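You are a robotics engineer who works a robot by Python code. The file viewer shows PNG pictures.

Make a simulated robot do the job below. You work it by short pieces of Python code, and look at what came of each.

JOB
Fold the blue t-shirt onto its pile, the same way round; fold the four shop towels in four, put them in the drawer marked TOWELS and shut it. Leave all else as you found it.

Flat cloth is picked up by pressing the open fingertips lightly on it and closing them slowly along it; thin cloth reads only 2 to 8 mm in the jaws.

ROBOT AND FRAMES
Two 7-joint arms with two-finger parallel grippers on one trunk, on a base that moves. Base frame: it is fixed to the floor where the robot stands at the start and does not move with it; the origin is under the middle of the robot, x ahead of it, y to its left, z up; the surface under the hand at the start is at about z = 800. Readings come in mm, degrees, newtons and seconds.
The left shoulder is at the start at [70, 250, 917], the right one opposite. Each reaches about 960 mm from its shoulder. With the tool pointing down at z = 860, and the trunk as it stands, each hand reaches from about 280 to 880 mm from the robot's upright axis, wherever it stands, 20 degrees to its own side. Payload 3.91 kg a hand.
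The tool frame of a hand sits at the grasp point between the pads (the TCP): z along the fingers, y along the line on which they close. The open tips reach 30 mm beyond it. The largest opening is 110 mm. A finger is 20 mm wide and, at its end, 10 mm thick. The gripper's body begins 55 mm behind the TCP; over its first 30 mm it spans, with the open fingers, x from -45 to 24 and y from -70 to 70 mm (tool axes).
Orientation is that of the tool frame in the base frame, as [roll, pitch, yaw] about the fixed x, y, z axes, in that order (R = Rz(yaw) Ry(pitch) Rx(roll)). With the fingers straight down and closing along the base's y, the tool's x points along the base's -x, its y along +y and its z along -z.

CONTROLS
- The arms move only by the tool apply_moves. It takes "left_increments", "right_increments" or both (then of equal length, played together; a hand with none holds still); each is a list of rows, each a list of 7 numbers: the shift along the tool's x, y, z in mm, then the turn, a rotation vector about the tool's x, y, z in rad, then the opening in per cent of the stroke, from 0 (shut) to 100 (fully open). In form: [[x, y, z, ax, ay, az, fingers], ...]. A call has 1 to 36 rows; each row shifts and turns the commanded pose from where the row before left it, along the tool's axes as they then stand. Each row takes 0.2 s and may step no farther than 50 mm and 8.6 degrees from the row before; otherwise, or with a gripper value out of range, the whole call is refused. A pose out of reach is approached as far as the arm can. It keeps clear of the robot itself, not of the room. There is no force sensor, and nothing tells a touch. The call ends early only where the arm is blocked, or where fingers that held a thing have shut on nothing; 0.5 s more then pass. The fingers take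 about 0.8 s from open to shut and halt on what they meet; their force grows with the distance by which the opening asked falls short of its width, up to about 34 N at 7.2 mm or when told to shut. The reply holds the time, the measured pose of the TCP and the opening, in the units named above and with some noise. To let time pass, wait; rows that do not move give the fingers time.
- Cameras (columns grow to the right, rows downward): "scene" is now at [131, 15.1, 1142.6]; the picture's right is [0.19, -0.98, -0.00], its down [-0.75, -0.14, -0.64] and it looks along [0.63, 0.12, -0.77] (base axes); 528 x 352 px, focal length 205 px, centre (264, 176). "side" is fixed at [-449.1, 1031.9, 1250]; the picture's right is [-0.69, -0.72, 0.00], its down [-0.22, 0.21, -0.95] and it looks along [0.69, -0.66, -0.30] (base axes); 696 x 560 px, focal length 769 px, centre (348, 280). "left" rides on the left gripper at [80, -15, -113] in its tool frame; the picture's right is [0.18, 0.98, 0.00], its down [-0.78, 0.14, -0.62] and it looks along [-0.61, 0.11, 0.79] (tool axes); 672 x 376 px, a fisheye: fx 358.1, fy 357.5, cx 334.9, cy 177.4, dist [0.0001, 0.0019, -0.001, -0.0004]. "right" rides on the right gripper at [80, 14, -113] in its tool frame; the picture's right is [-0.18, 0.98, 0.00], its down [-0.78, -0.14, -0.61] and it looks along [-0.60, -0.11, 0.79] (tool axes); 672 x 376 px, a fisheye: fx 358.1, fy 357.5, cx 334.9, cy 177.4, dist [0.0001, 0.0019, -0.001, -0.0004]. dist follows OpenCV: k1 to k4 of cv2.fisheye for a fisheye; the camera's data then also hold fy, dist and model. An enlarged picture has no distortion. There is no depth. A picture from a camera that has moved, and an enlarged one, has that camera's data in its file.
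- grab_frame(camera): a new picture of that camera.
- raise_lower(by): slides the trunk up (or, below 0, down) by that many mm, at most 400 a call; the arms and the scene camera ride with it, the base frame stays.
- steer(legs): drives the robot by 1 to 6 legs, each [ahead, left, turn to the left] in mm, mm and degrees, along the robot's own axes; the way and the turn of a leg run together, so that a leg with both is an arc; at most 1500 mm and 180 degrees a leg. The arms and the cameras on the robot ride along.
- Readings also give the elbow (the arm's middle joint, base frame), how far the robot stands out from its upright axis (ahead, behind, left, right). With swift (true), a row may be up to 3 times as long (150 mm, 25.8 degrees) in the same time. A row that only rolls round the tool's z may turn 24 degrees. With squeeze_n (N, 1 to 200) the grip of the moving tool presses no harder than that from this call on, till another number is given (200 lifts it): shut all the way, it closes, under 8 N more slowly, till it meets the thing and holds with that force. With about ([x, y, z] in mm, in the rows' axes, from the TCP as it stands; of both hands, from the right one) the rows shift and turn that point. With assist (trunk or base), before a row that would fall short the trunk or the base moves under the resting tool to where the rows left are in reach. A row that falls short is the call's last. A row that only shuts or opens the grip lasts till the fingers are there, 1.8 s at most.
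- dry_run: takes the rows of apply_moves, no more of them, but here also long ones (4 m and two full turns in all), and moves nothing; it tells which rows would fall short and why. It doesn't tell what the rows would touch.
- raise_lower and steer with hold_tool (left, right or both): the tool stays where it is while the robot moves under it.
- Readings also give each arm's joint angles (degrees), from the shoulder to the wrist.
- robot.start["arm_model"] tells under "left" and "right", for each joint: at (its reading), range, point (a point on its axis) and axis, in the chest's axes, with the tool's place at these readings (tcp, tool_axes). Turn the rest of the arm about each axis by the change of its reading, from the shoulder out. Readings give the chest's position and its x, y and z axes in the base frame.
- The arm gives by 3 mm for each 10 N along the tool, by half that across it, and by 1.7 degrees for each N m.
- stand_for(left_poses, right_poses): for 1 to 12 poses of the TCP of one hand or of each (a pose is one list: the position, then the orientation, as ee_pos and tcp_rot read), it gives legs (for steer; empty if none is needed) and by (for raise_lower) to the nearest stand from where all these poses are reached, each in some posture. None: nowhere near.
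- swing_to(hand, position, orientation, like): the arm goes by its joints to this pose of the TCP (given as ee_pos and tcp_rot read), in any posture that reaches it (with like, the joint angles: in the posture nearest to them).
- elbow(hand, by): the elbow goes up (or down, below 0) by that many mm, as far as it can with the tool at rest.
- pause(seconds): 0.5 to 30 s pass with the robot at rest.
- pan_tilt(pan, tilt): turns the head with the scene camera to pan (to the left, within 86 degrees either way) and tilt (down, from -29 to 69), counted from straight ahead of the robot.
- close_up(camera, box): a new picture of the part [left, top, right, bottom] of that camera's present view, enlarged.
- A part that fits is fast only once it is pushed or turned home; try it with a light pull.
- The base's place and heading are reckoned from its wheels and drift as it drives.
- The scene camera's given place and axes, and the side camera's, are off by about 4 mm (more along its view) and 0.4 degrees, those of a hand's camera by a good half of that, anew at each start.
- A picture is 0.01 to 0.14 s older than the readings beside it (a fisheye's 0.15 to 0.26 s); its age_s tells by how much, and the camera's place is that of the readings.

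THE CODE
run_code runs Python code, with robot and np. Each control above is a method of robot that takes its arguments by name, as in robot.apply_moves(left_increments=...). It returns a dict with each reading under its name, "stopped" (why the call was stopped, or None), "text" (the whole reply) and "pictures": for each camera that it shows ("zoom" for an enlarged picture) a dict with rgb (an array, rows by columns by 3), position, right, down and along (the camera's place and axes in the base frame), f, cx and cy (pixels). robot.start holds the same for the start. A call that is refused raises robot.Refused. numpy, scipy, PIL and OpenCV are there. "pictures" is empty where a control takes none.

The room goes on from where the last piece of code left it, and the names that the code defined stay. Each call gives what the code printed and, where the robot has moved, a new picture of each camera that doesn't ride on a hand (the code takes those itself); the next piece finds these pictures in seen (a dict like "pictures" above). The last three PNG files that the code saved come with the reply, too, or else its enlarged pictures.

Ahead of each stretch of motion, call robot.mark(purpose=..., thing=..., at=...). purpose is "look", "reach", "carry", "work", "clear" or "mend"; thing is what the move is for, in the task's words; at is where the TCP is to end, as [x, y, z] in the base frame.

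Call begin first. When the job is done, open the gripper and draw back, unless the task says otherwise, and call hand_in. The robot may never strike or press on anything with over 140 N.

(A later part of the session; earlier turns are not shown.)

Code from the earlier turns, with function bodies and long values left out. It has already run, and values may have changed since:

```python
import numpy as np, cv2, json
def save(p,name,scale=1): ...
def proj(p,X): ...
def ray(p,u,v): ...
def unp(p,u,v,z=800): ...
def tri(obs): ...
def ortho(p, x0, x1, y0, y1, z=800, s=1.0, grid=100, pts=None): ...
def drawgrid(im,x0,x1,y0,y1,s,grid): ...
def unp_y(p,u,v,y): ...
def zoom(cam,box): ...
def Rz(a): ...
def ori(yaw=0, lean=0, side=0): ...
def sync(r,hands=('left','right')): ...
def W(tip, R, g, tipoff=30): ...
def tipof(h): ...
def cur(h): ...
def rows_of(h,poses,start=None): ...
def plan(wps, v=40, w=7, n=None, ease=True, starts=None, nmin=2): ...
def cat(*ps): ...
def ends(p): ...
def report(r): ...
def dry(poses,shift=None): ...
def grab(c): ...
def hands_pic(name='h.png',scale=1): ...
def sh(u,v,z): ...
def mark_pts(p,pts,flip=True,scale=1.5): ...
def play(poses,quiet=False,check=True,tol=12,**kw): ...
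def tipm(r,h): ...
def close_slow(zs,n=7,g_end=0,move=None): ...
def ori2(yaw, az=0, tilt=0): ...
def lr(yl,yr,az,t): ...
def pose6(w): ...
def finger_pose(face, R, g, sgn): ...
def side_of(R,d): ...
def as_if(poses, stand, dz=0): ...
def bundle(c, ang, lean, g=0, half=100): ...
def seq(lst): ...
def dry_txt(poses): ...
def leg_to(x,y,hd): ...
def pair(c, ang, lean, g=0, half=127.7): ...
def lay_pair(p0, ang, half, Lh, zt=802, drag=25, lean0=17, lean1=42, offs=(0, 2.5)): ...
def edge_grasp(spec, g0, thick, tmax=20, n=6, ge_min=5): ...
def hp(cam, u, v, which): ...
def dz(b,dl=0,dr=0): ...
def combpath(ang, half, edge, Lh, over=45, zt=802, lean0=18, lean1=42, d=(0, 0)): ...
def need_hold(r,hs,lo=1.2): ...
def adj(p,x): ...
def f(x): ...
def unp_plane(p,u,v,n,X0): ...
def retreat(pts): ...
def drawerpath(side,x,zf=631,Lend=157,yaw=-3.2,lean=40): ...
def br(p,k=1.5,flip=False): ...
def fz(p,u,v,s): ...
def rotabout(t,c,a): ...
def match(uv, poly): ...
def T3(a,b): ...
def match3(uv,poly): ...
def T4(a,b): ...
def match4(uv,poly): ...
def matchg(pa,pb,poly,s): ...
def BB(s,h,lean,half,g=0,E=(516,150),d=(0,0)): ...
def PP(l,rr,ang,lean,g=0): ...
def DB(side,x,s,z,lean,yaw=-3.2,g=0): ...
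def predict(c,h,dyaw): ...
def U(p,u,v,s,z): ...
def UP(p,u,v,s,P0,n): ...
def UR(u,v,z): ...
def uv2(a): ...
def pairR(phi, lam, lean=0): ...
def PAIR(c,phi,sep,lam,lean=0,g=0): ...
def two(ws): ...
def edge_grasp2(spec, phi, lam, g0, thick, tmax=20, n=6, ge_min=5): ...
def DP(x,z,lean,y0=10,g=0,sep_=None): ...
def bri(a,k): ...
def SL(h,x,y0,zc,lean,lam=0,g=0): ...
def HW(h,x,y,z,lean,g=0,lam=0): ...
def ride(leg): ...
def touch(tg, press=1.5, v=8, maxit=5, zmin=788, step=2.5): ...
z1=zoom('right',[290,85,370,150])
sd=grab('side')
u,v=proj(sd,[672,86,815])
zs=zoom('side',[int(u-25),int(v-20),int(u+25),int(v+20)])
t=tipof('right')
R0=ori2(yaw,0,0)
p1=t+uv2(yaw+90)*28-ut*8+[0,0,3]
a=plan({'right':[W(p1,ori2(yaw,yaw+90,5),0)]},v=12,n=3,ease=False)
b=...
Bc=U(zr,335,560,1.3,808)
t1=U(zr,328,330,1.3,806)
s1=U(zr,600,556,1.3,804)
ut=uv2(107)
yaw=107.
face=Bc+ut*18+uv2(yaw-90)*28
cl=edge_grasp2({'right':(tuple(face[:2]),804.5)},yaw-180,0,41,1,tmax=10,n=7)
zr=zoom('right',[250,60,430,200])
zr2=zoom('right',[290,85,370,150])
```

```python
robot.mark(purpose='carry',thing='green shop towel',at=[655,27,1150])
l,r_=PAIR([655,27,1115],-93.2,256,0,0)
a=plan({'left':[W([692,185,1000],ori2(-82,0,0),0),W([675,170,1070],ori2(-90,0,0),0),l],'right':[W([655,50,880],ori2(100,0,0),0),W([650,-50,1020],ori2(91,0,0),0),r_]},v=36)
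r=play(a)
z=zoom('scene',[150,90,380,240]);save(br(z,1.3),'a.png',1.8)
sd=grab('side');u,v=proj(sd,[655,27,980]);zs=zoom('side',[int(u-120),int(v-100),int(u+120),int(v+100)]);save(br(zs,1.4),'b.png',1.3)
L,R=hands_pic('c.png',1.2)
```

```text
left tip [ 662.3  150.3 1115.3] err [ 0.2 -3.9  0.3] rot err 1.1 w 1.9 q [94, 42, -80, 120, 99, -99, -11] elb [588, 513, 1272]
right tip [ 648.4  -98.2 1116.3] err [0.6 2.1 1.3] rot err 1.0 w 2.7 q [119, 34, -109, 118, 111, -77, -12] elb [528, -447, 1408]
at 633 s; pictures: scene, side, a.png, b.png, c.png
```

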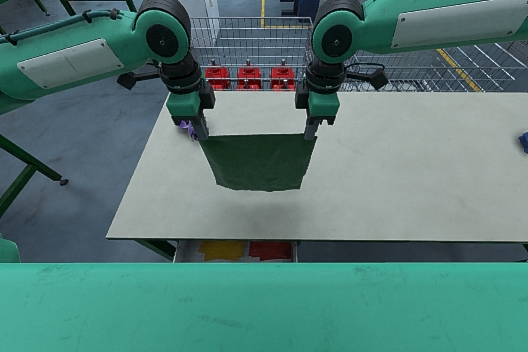

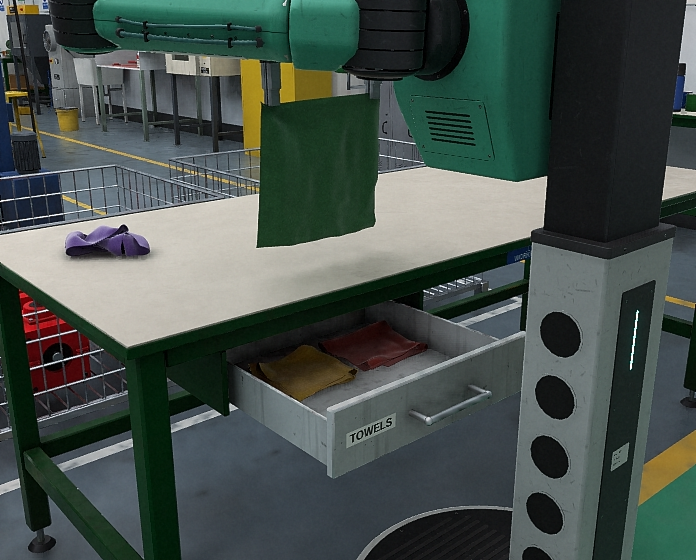

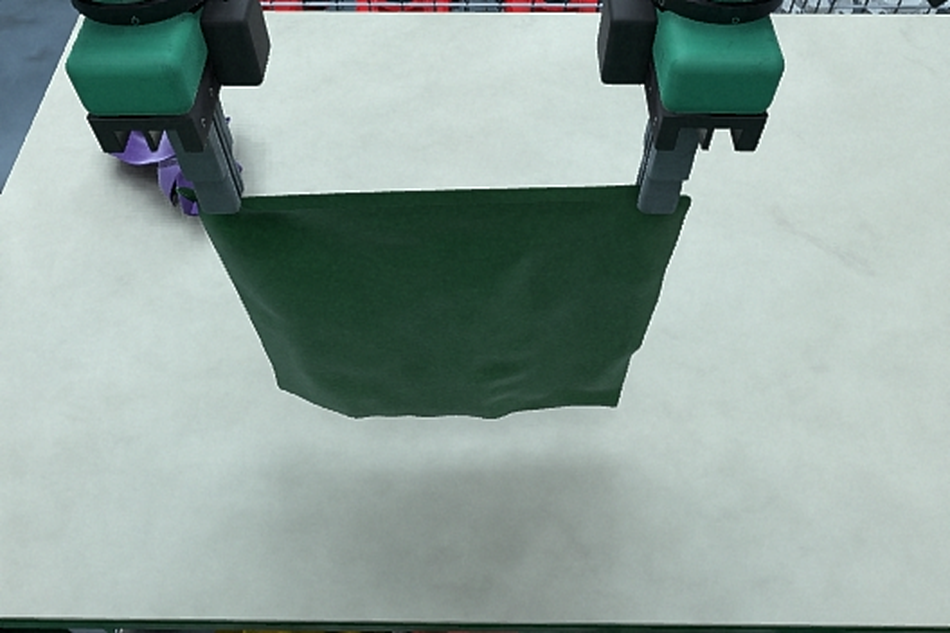

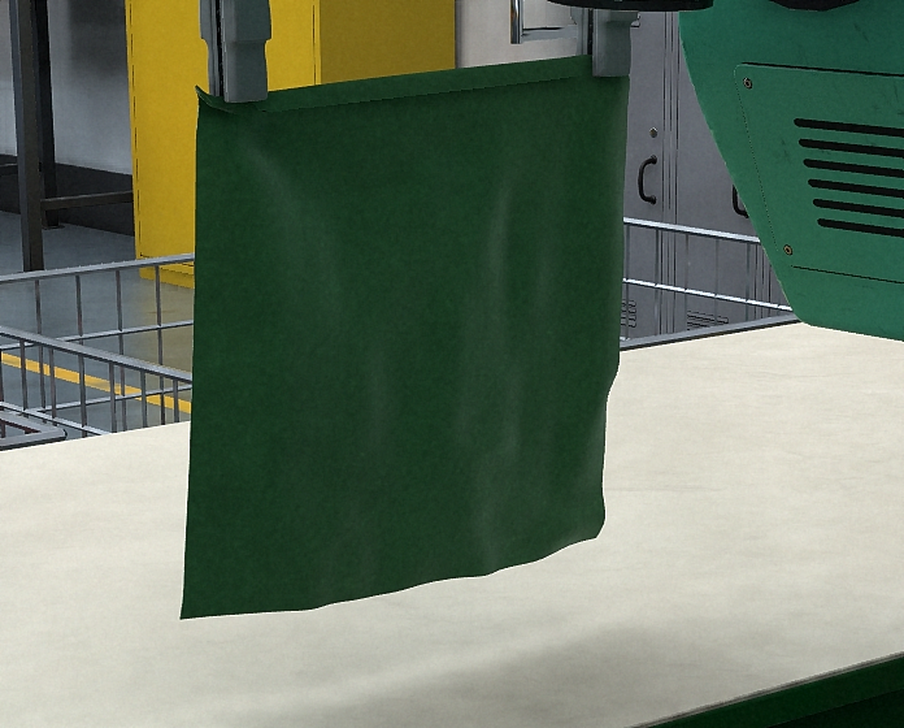

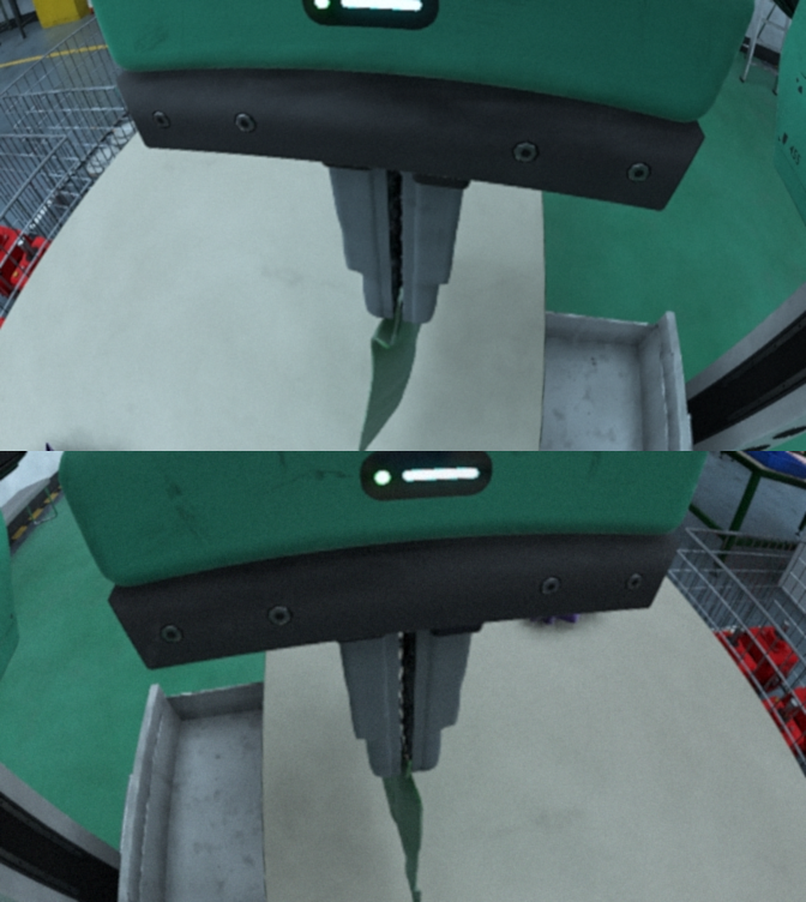

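```python
print('LL',tri([(zs,181/1.3,618/1.3),(z,279/1.8,386/1.8)]),'LR',tri([(zs,597/1.3,537/1.3),(z,617/1.8,406/1.8)]))
print('TL',tri([(zs,196/1.3,87/1.3),(z,178/1.8,190/1.8)]))
play(plan(two([PAIR([655,26,1115],-93.2,245,0,0)]),n=1))
r=ride(leg_to(45,154,-3))
z=zoom('scene',[150,90,380,240]);save(br(z,1.3),'a.png',1.8)
```

```text
LL (array([705.08727218, 170.98263247, 854.51790454]), [5.128206812484971, 5.128206812485049]) LR (array([ 670.67119087, -111.28491249,  857.44882201]), [8.069587369284992, 8.06958736928486])
TL (array([ 666.8531808 ,  175.82967799, 1128.16593396]), [8.855877221024501, 8.855877221024409])
left tip [ 662.   146.4 1115.1] err [ 0.2 -1.7  0.1] rot err 0.4 w 1.9 q [94, 41, -80, 120, 99, -99, -10] elb [591, 507, 1273]
right tip [ 648.8  -96.8 1116.3] err [ 0.7 -0.7  1.3] rot err 0.4 w 2.7 q [119, 34, -109, 118, 111, -78, -12] elb [530, -443, 1409]
left tip [ 526.9  265.7 1114.9] err [0. 0. 0.] rot err 0.0 w 1.9 q [94, 41, -80, 120, 99, -99, -10] elb [455, 626, 1273]
right tip [ 514.4   22.3 1115.6] err [0. 0. 0.] rot err 0.0 w 2.7 q [119, 34, -109, 118, 111, -78, -12] elb [397, -325, 1408]
[50.5, 150.0, -2.7] None
at 636 s; pictures: scene, side, a.png
```

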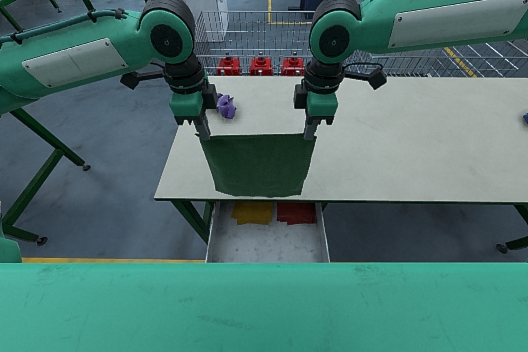

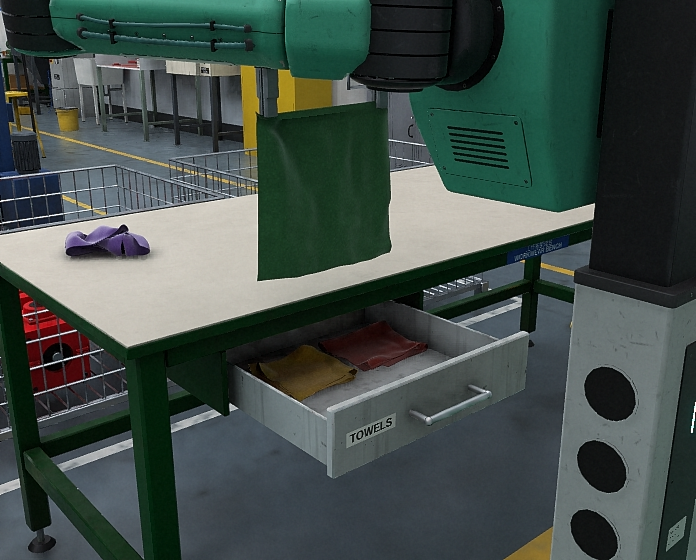

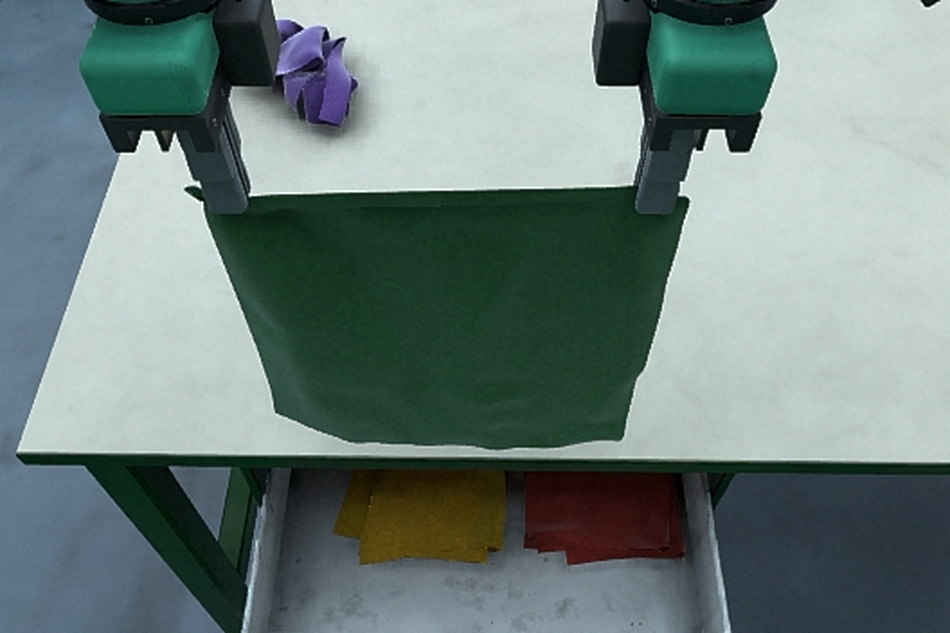

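```python
z=zoom('scene',[220,190,330,240]);save(bri(ortho(z,440,680,-130,330,z=630,s=2.2,grid=50),2.0),'a.png')
sd=grab('side')
for nm,P in dict(l=(527,266,1115),r=(514,22,1115)).items(): print(proj(sd,P))
u,v=proj(sd,[520,144,980]);zs=zoom('side',[int(u-120),int(v-100),int(u+120),int(v+100)]);save(br(zs,1.4),'b.png',1.3)
print(proj(zs,(527,266,1115))*1.3,proj(zs,(514,22,1115))*1.3)
```

```text
[273.42845667 123.14063806]
[386.05797083 113.24364257]
[235.56462286  95.16252528] [645.52844134  59.13813069]
at 638 s; pictures: a.png, b.png
```

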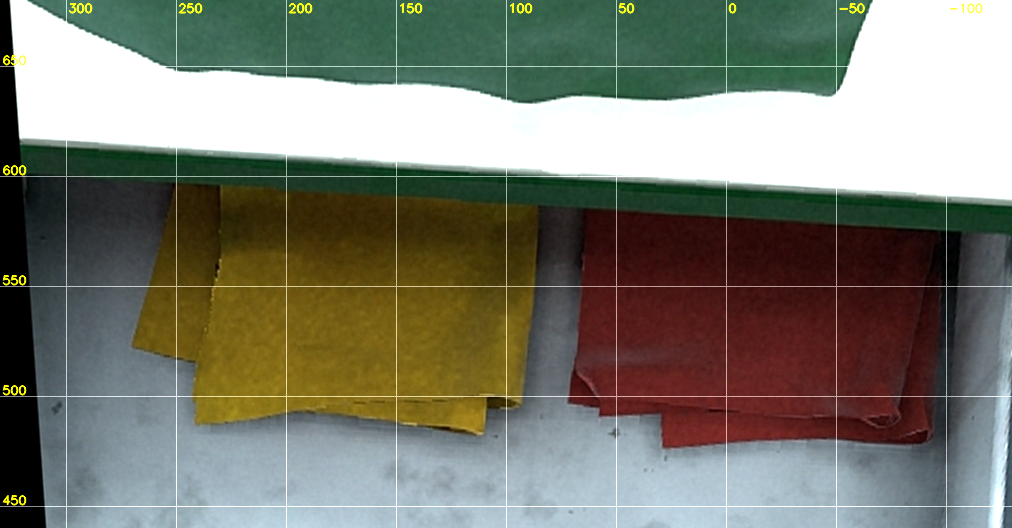

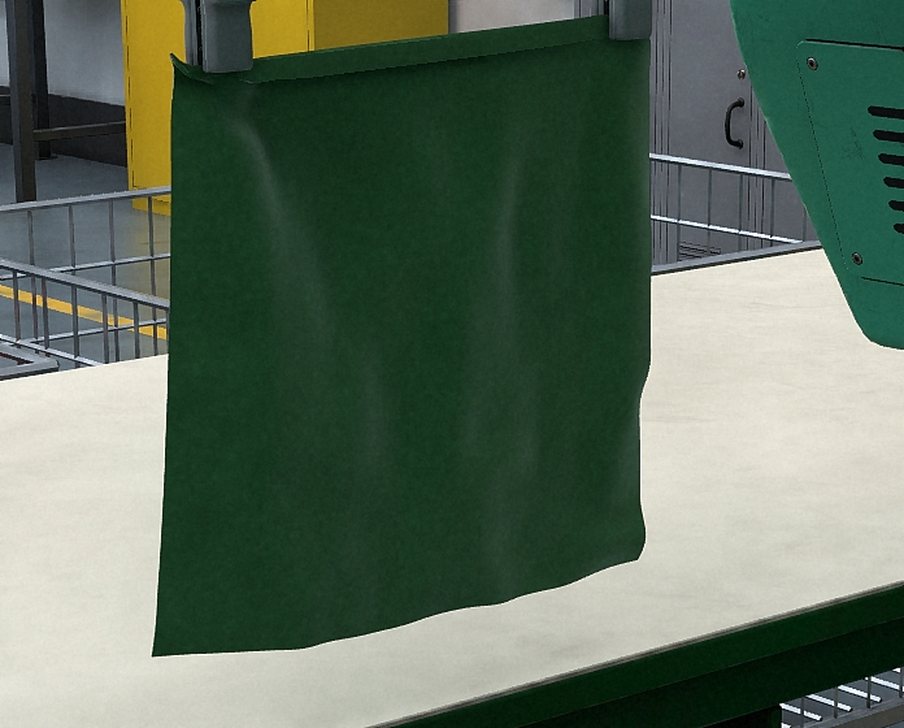

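```python
def BP(s,h,lean,sep_,g=0,E=(516,145),dzr=2.5,phi=-93.2):
    c=np.array([E[0],E[1],802.])+uv2(-3.2)*s+[0,0,h];l,r=PAIR(c,phi,sep_,0,lean,g)
    return l,(r[0]+[0,0,dzr],r[1],r[2])
robot.mark(purpose='work',thing='green shop towel',at=[775,131,918])
S_=243
b=plan(two([BP(-45,285,2,S_),BP(-58,228,3,S_),BP(-40,203,5,S_),BP(30,183,10,S_),BP(130,165,13,S_),BP(212,138,9,S_),BP(245,105,0,S_),BP(256,86,-10,S_)]),v=32,w=6)
r=play(b)
z=zoom('scene',[200,120,330,210]);save(ortho(z,480,820,-80,360,z=803,s=2.2,grid=50),'a.png')
sd=grab('side');u,v=proj(sd,[680,144,850]);zs=zoom('side',[int(u-110),int(v-80),int(u+110),int(v+80)]);save(br(zs,1.3),'b.png',1.3)
L,R=hands_pic('c.png',1.2)
```

```text
left tip [777.4 252.3 888. ] err [-0.9  0.3  0.1] rot err 0.2 w 1.9 q [79, 26, -92, 75, 74, -74, -39] elb [498, 532, 1174]
right tip [764.3   9.9 890.9] err [-0.4  0.3  0.5] rot err 0.5 w 2.7 q [94, 18, -120, 73, 94, -58, -34] elb [485, -229, 1266]
at 643 s; pictures: scene, side, a.png, b.png, c.png
```

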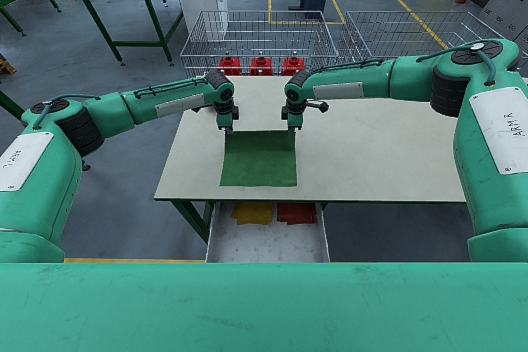

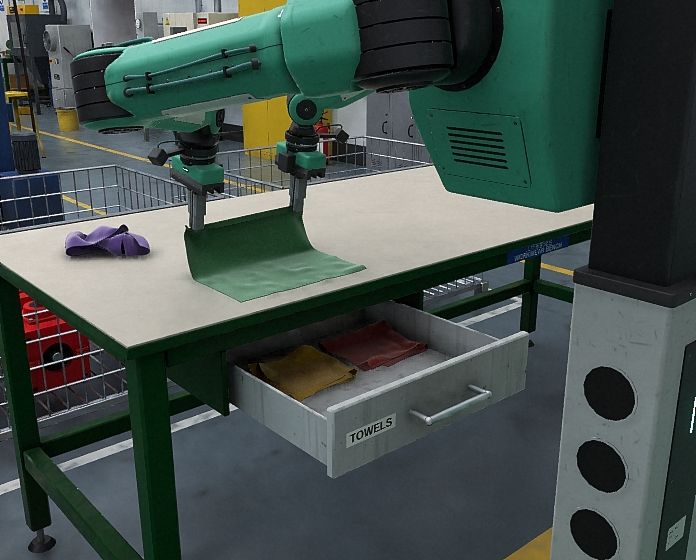

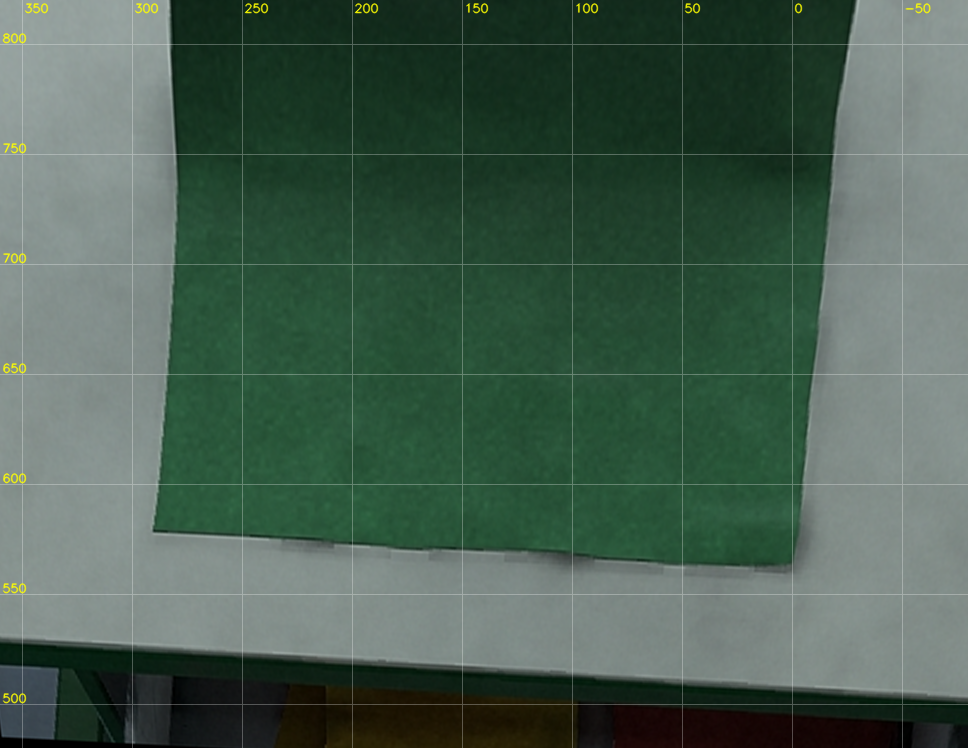

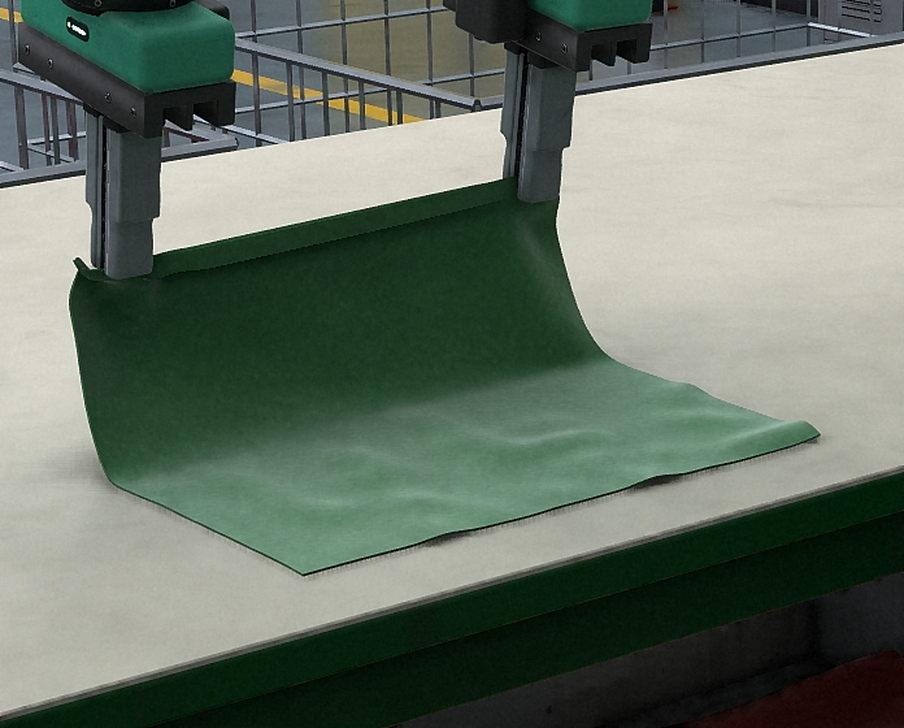

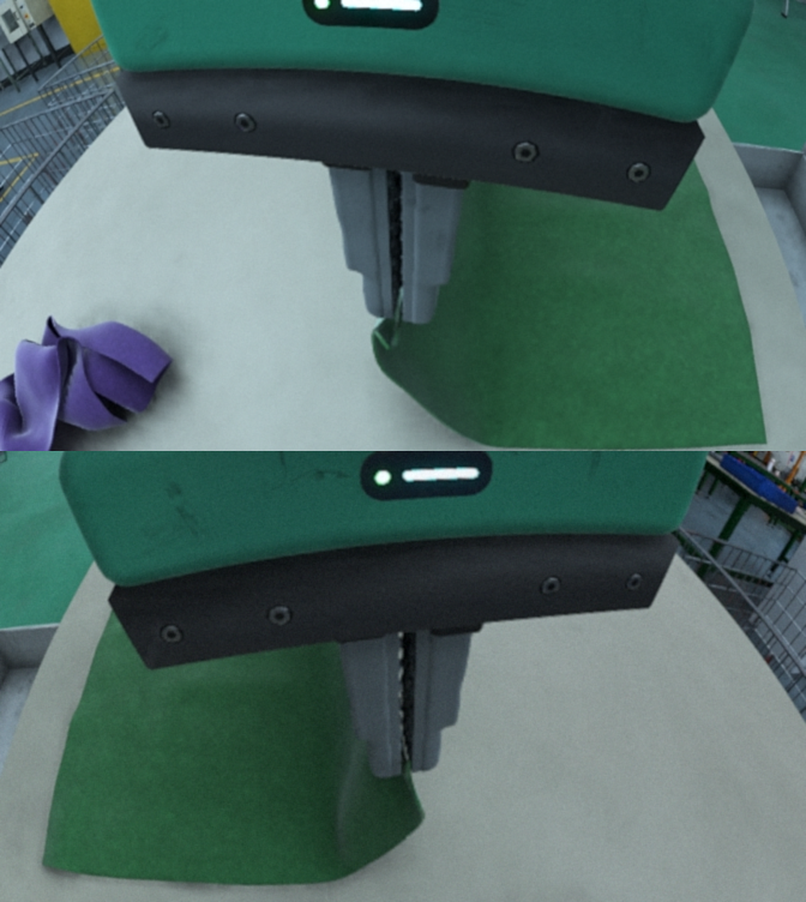

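```python
print(U(L,765,443,1.2,801),U(R,43,865-451.2,1.2,804))
b=plan(two([BP(222,76,-22,S_),BP(170,62,-34,S_),BP(125,42,-45,S_),BP(95,24,-52,S_)]),v=22,w=5)
r=play(b)
z=zoom('scene',[200,120,330,210]);save(ortho(z,480,820,-80,360,z=806,s=2.2,grid=50),'a.png')
zl=zoom('left',[190,0,490,200]);zr=zoom('right',[190,0,490,200])
save(np.hstack([br(zl,1.5,True),br(zr,1.5,True)]),'c.png',1.1)
sd=grab('side');u,v=proj(sd,[660,200,830]);zs=zoom('side',[int(u-80),int(v-60),int(u+80),int(v+60)]);save(br(zs,1.3),'b.png',1.3)
```

```text
[584.  300.4 801. ] [562.9   4.5 804. ]
left tip [615.2 260.9 826.6] err [-2.5 -0.   0.5] rot err 0.3 w 1.9 q [61, 39, -105, 117, -2, -76, 12] elb [418, 620, 1086]
right tip [603.3  19.8 829.2] err [-0.9  1.2  0.5] rot err 0.5 w 2.4 q [79, 26, -126, 115, 7, -79, 31] elb [452, -284, 1164]
at 646 s; pictures: scene, side, a.png, c.png, b.png
```

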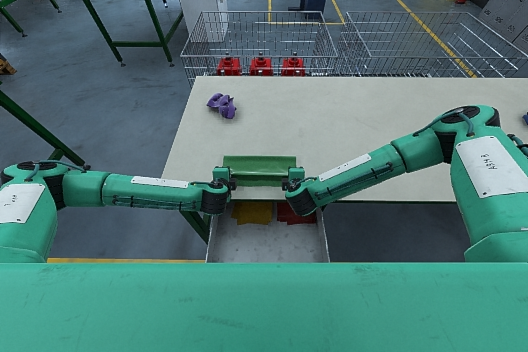

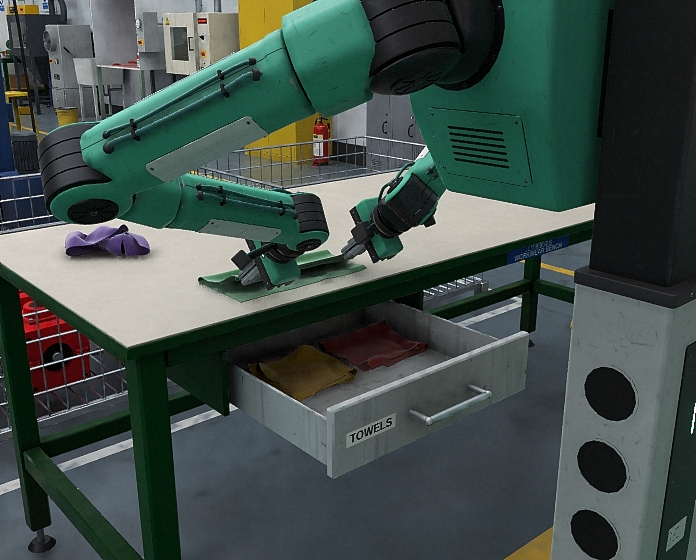

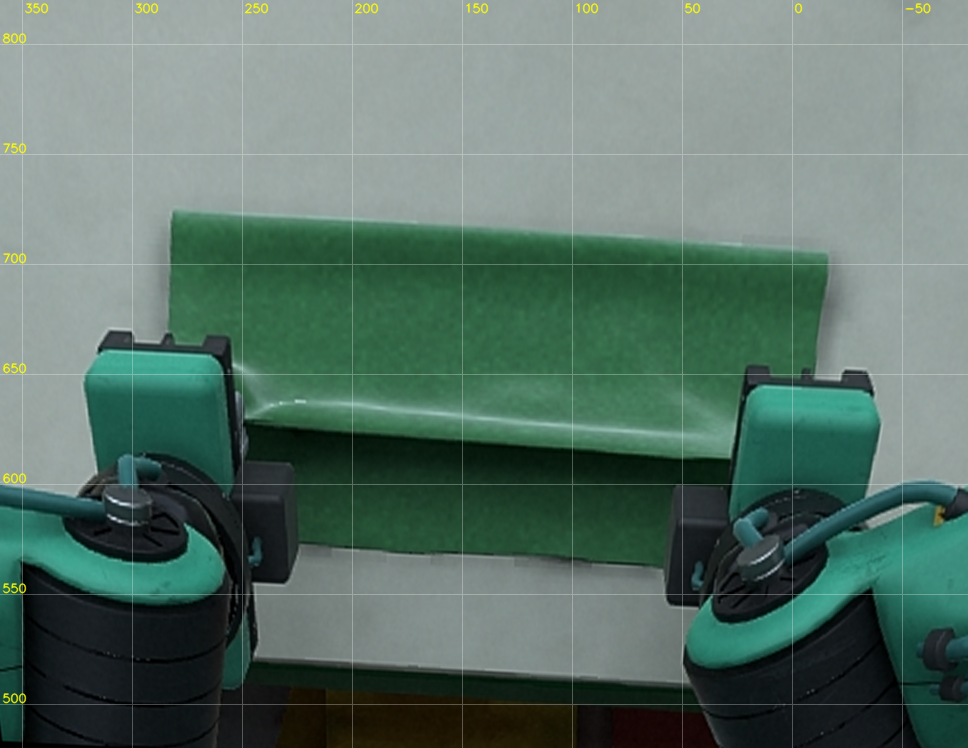

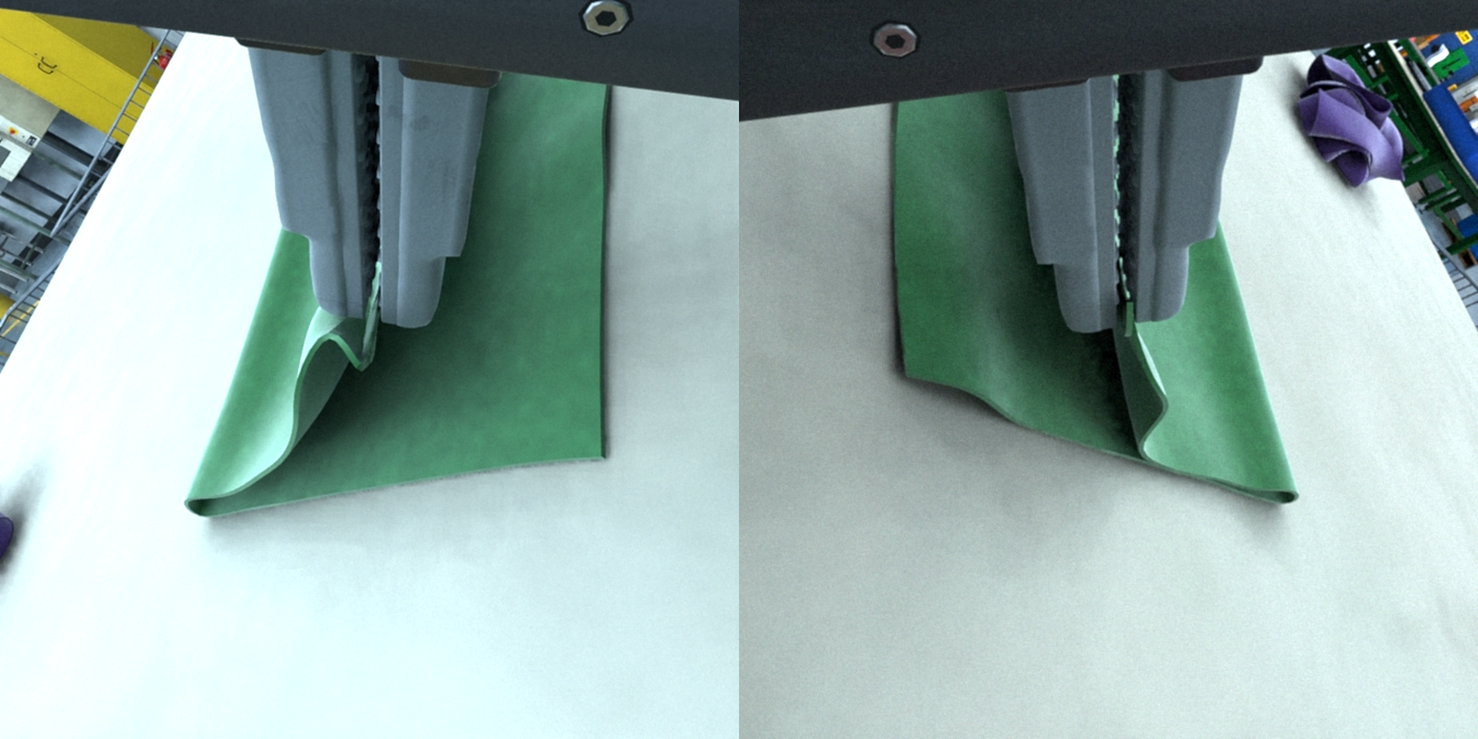

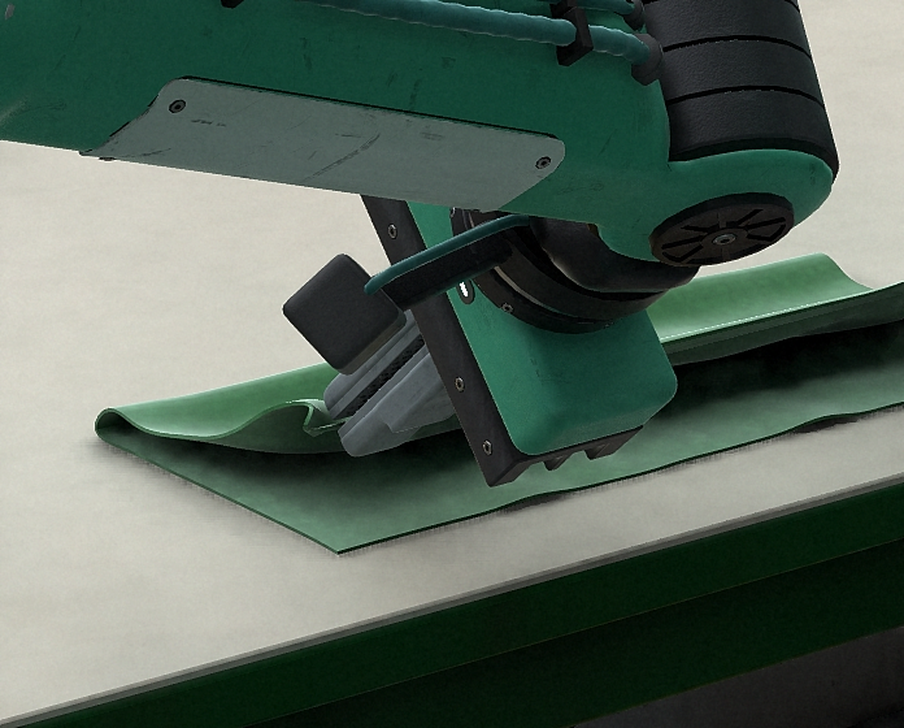

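```python
play(plan(two([BP(88,17,-54,S_)]),n=2,ease=False),quiet=True)
robot.mark(purpose='clear',thing='green shop towel',at=[530,140,890])
o=plan(two([BP(87,19,-54,S_,14)]),n=2,ease=False)
b=plan(two([BP(52,24,-52,S_,20),BP(26,68,-32,S_,30)]),v=18,w=6,starts=ends(o))
play(cat(o,b))
z=zoom('scene',[200,120,330,210]);save(ortho(z,480,800,-80,360,z=805,s=2.2,grid=50),'a.png')
zl=zoom('left',[180,0,500,240]);zr=zoom('right',[180,0,500,240])
save(np.hstack([br(zl,1.5,True),br(zr,1.5,True)]),'c.png',1.1)
sd=grab('side');u,v=proj(sd,[640,140,810]);zs=zoom('side',[int(u-100),int(v-60),int(u+100),int(v+60)]);save(br(zs,1.3),'b.png',1.3)
```

```text
left tip [548.7 266.2 869.8] err [-0.1  1.4 -0.2] rot err 0.1 w 30.0 q [67, 43, -100, 128, 28, -82, 4] elb [423, 638, 1123]
right tip [535.4  22.8 872. ] err [ 0.2  0.6 -0.5] rot err 0.2 w 29.4 q [86, 30, -120, 126, 34, -77, 22] elb [447, -308, 1210]
at 650 s; pictures: scene, side, a.png, c.png, b.png
```

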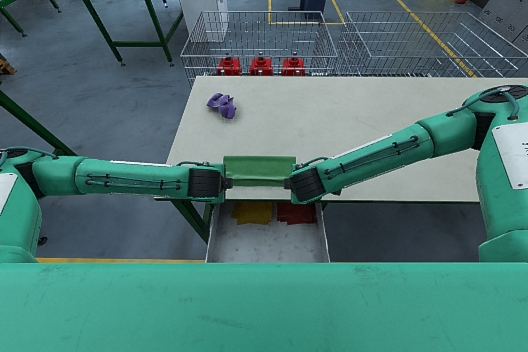

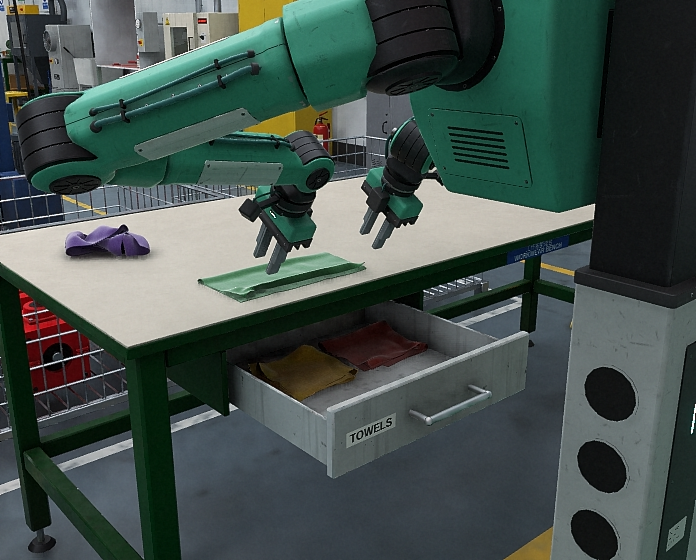

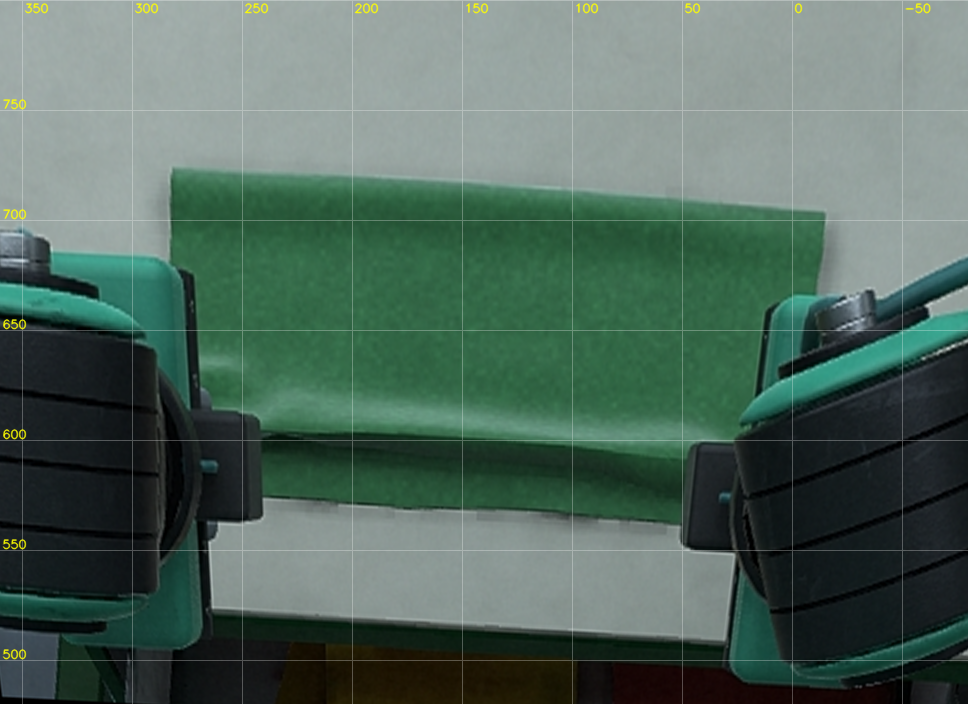

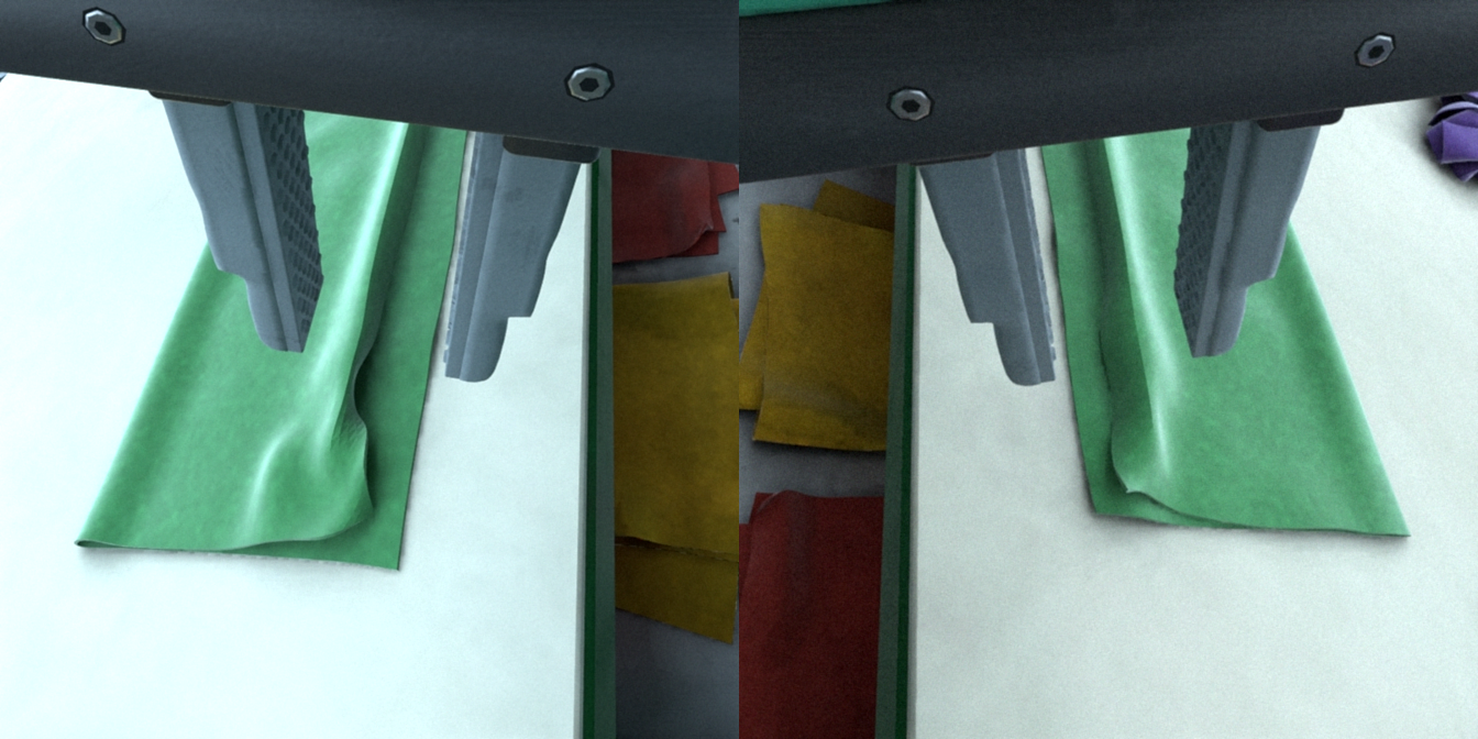

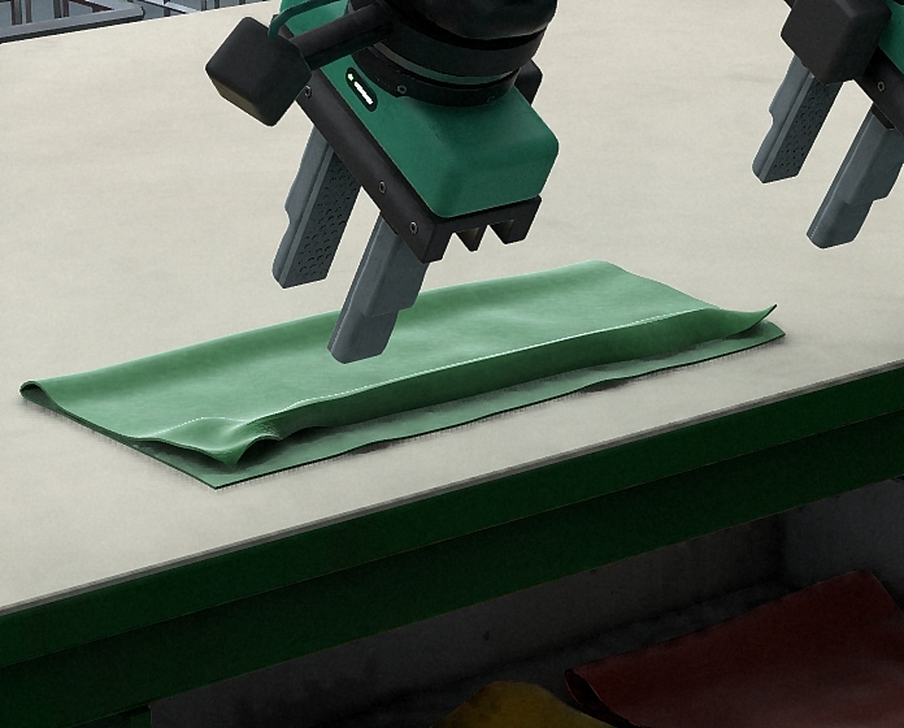

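```python
print('lower near',UR(1096,514,805),'mid',UR(1250,528,806),'far',UR(1370,534,806),'foldtip',UR(1410,536,811),'top',UR(1127,490,818),UR(1190,514,809))
sep=102;lam=5;phi=-5
pre=PAIR([641,6,832],phi,sep,lam,-4,42)
mid=(W([560,170,885],ori2(-52,180,18),38),W([635,0,885],ori2(131,0,0),38))
robot.mark(purpose='reach',thing='green shop towel',at=[641,6,834])
play(plan(two([mid,pre])))
zl=zoom('left',[200,30,480,240]);zr=zoom('right',[200,30,480,240])
save(np.hstack([br(zl,1.5,True),br(zr,1.5,True)]),'c.png',1.1)
```

```text
lower near [563.3   4.2 805. ] mid [621.9  -3.7 806. ] far [681.6  -9.5 806. ] foldtip [697.7 -12.8 811. ] top [566.7   6.5 818. ] [595.4   1.3 809. ]
left tip [589.1  10.9 832.3] err [-1.   0.3  0.3] rot err 0.3 w 42.1 q [56, -1, -76, 79, 47, -98, 70] elb [461, 352, 1027]
right tip [691.6   2.6 832.2] err [-0.2  1.   0.2] rot err 0.1 w 41.6 q [86, 22, -115, 75, 101, -64, -128] elb [474, -255, 1215]
at 654 s; pictures: scene, side, c.png
```

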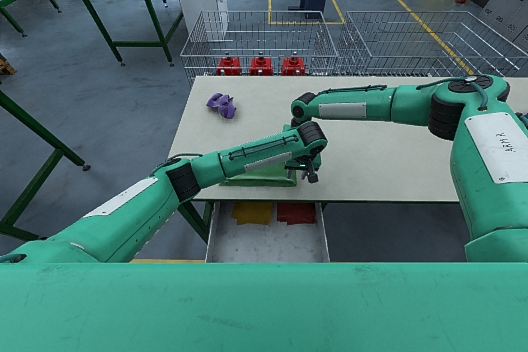

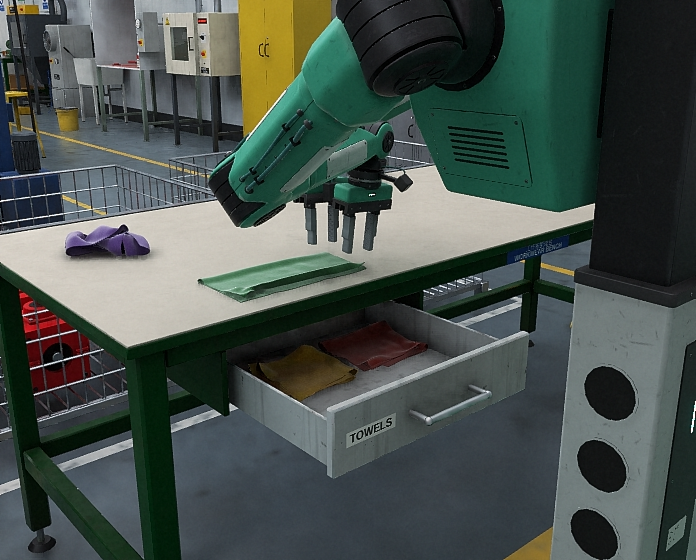

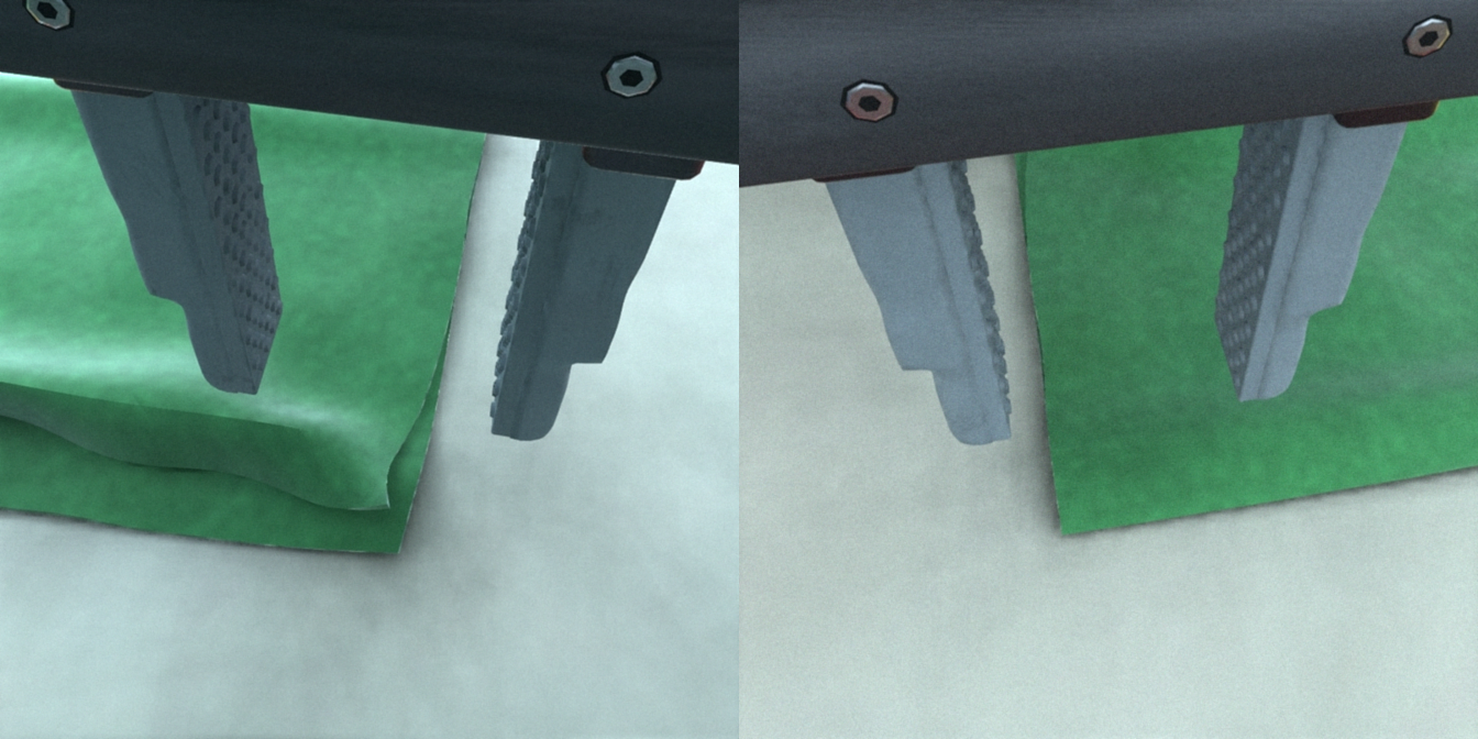

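```python
print('L low corner',U(zl,399,553,1.1,803),'edge',U(zl,436,405,1.1,803),U(zl,462,260,1.1,803),'top corner',U(zl,389,508,1.1,814),'hem foot',U(zl,200,470,1.1,805),'ridge',U(zl,200,410,1.1,815))
print('R fold',UR(1061,534,810),UR(1300,497,810),'edge',UR(1045,400,806),UR(1030,260,806))
```

```text
L low corner [566.7   7.3 803. ] edge [601.8   1.7 803. ] [647.   -2.8 803. ] top corner [570.7   9.1 814. ] hem foot [581.3  51.3 805. ] ridge [589.9  51.3 815. ]
R fold [709.8 -12.9 810. ] [713.7  36.1 810. ] edge [676.2  -9.2 806. ] [633.1  -4.4 806. ]
at 654 s; pictures: none, as the robot has not moved
```

```python
cl=edge_grasp2({'left':((592,32),803.5),'right':((695,18),806.5)},-7,5,42,3.3,tmax=12,n=7)
zl=zoom('left',[250,60,430,200]);zr=zoom('right',[250,60,430,200])
r=play(cl)
zl2=zoom('left',[270,70,410,180]);zr2=zoom('right',[270,70,410,180])
save(np.vstack([np.hstack([br(zl,1.6,True),br(zr,1.6,True)]),np.hstack([br(zl2,1.8,True),br(zr2,1.8,True)])]),'c.png',0.9)
```

```text
left tip [588.7  11.9 800. ] err [-0.8  0.6  1.6] rot err 0.2 w 41.9 q [54, 0, -77, 77, 46, -94, 68] elb [453, 356, 1015]
right tip [691.7  -2.2 805.7] err [-0.7  0.8  1.9] rot err 0.4 w 41.6 q [84, 21, -115, 72, 99, -63, -127] elb [475, -248, 1198]
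bias {'left': np.float64(0.4144127902238779), 'right': np.float64(0.3124941310967415)}
{'left': np.float64(799.5539038098453), 'right': np.float64(805.4373445156723)} {'left': np.float64(802.35), 'right': np.float64(805.35)}
left tip [591.4  29.7 801.2] err [-0.4  0.2  1.9] rot err 0.3 w 2.4 q [56, -2, -80, 75, 44, -100, 68] elb [458, 344, 1024]
right tip [693.7  16.8 807.3] err [-1.   1.1  2.1] rot err 0.3 w 1.6 q [82, 24, -112, 73, 103, -58, -132] elb [466, -265, 1186]
at 663 s; pictures: scene, side, c.png
```

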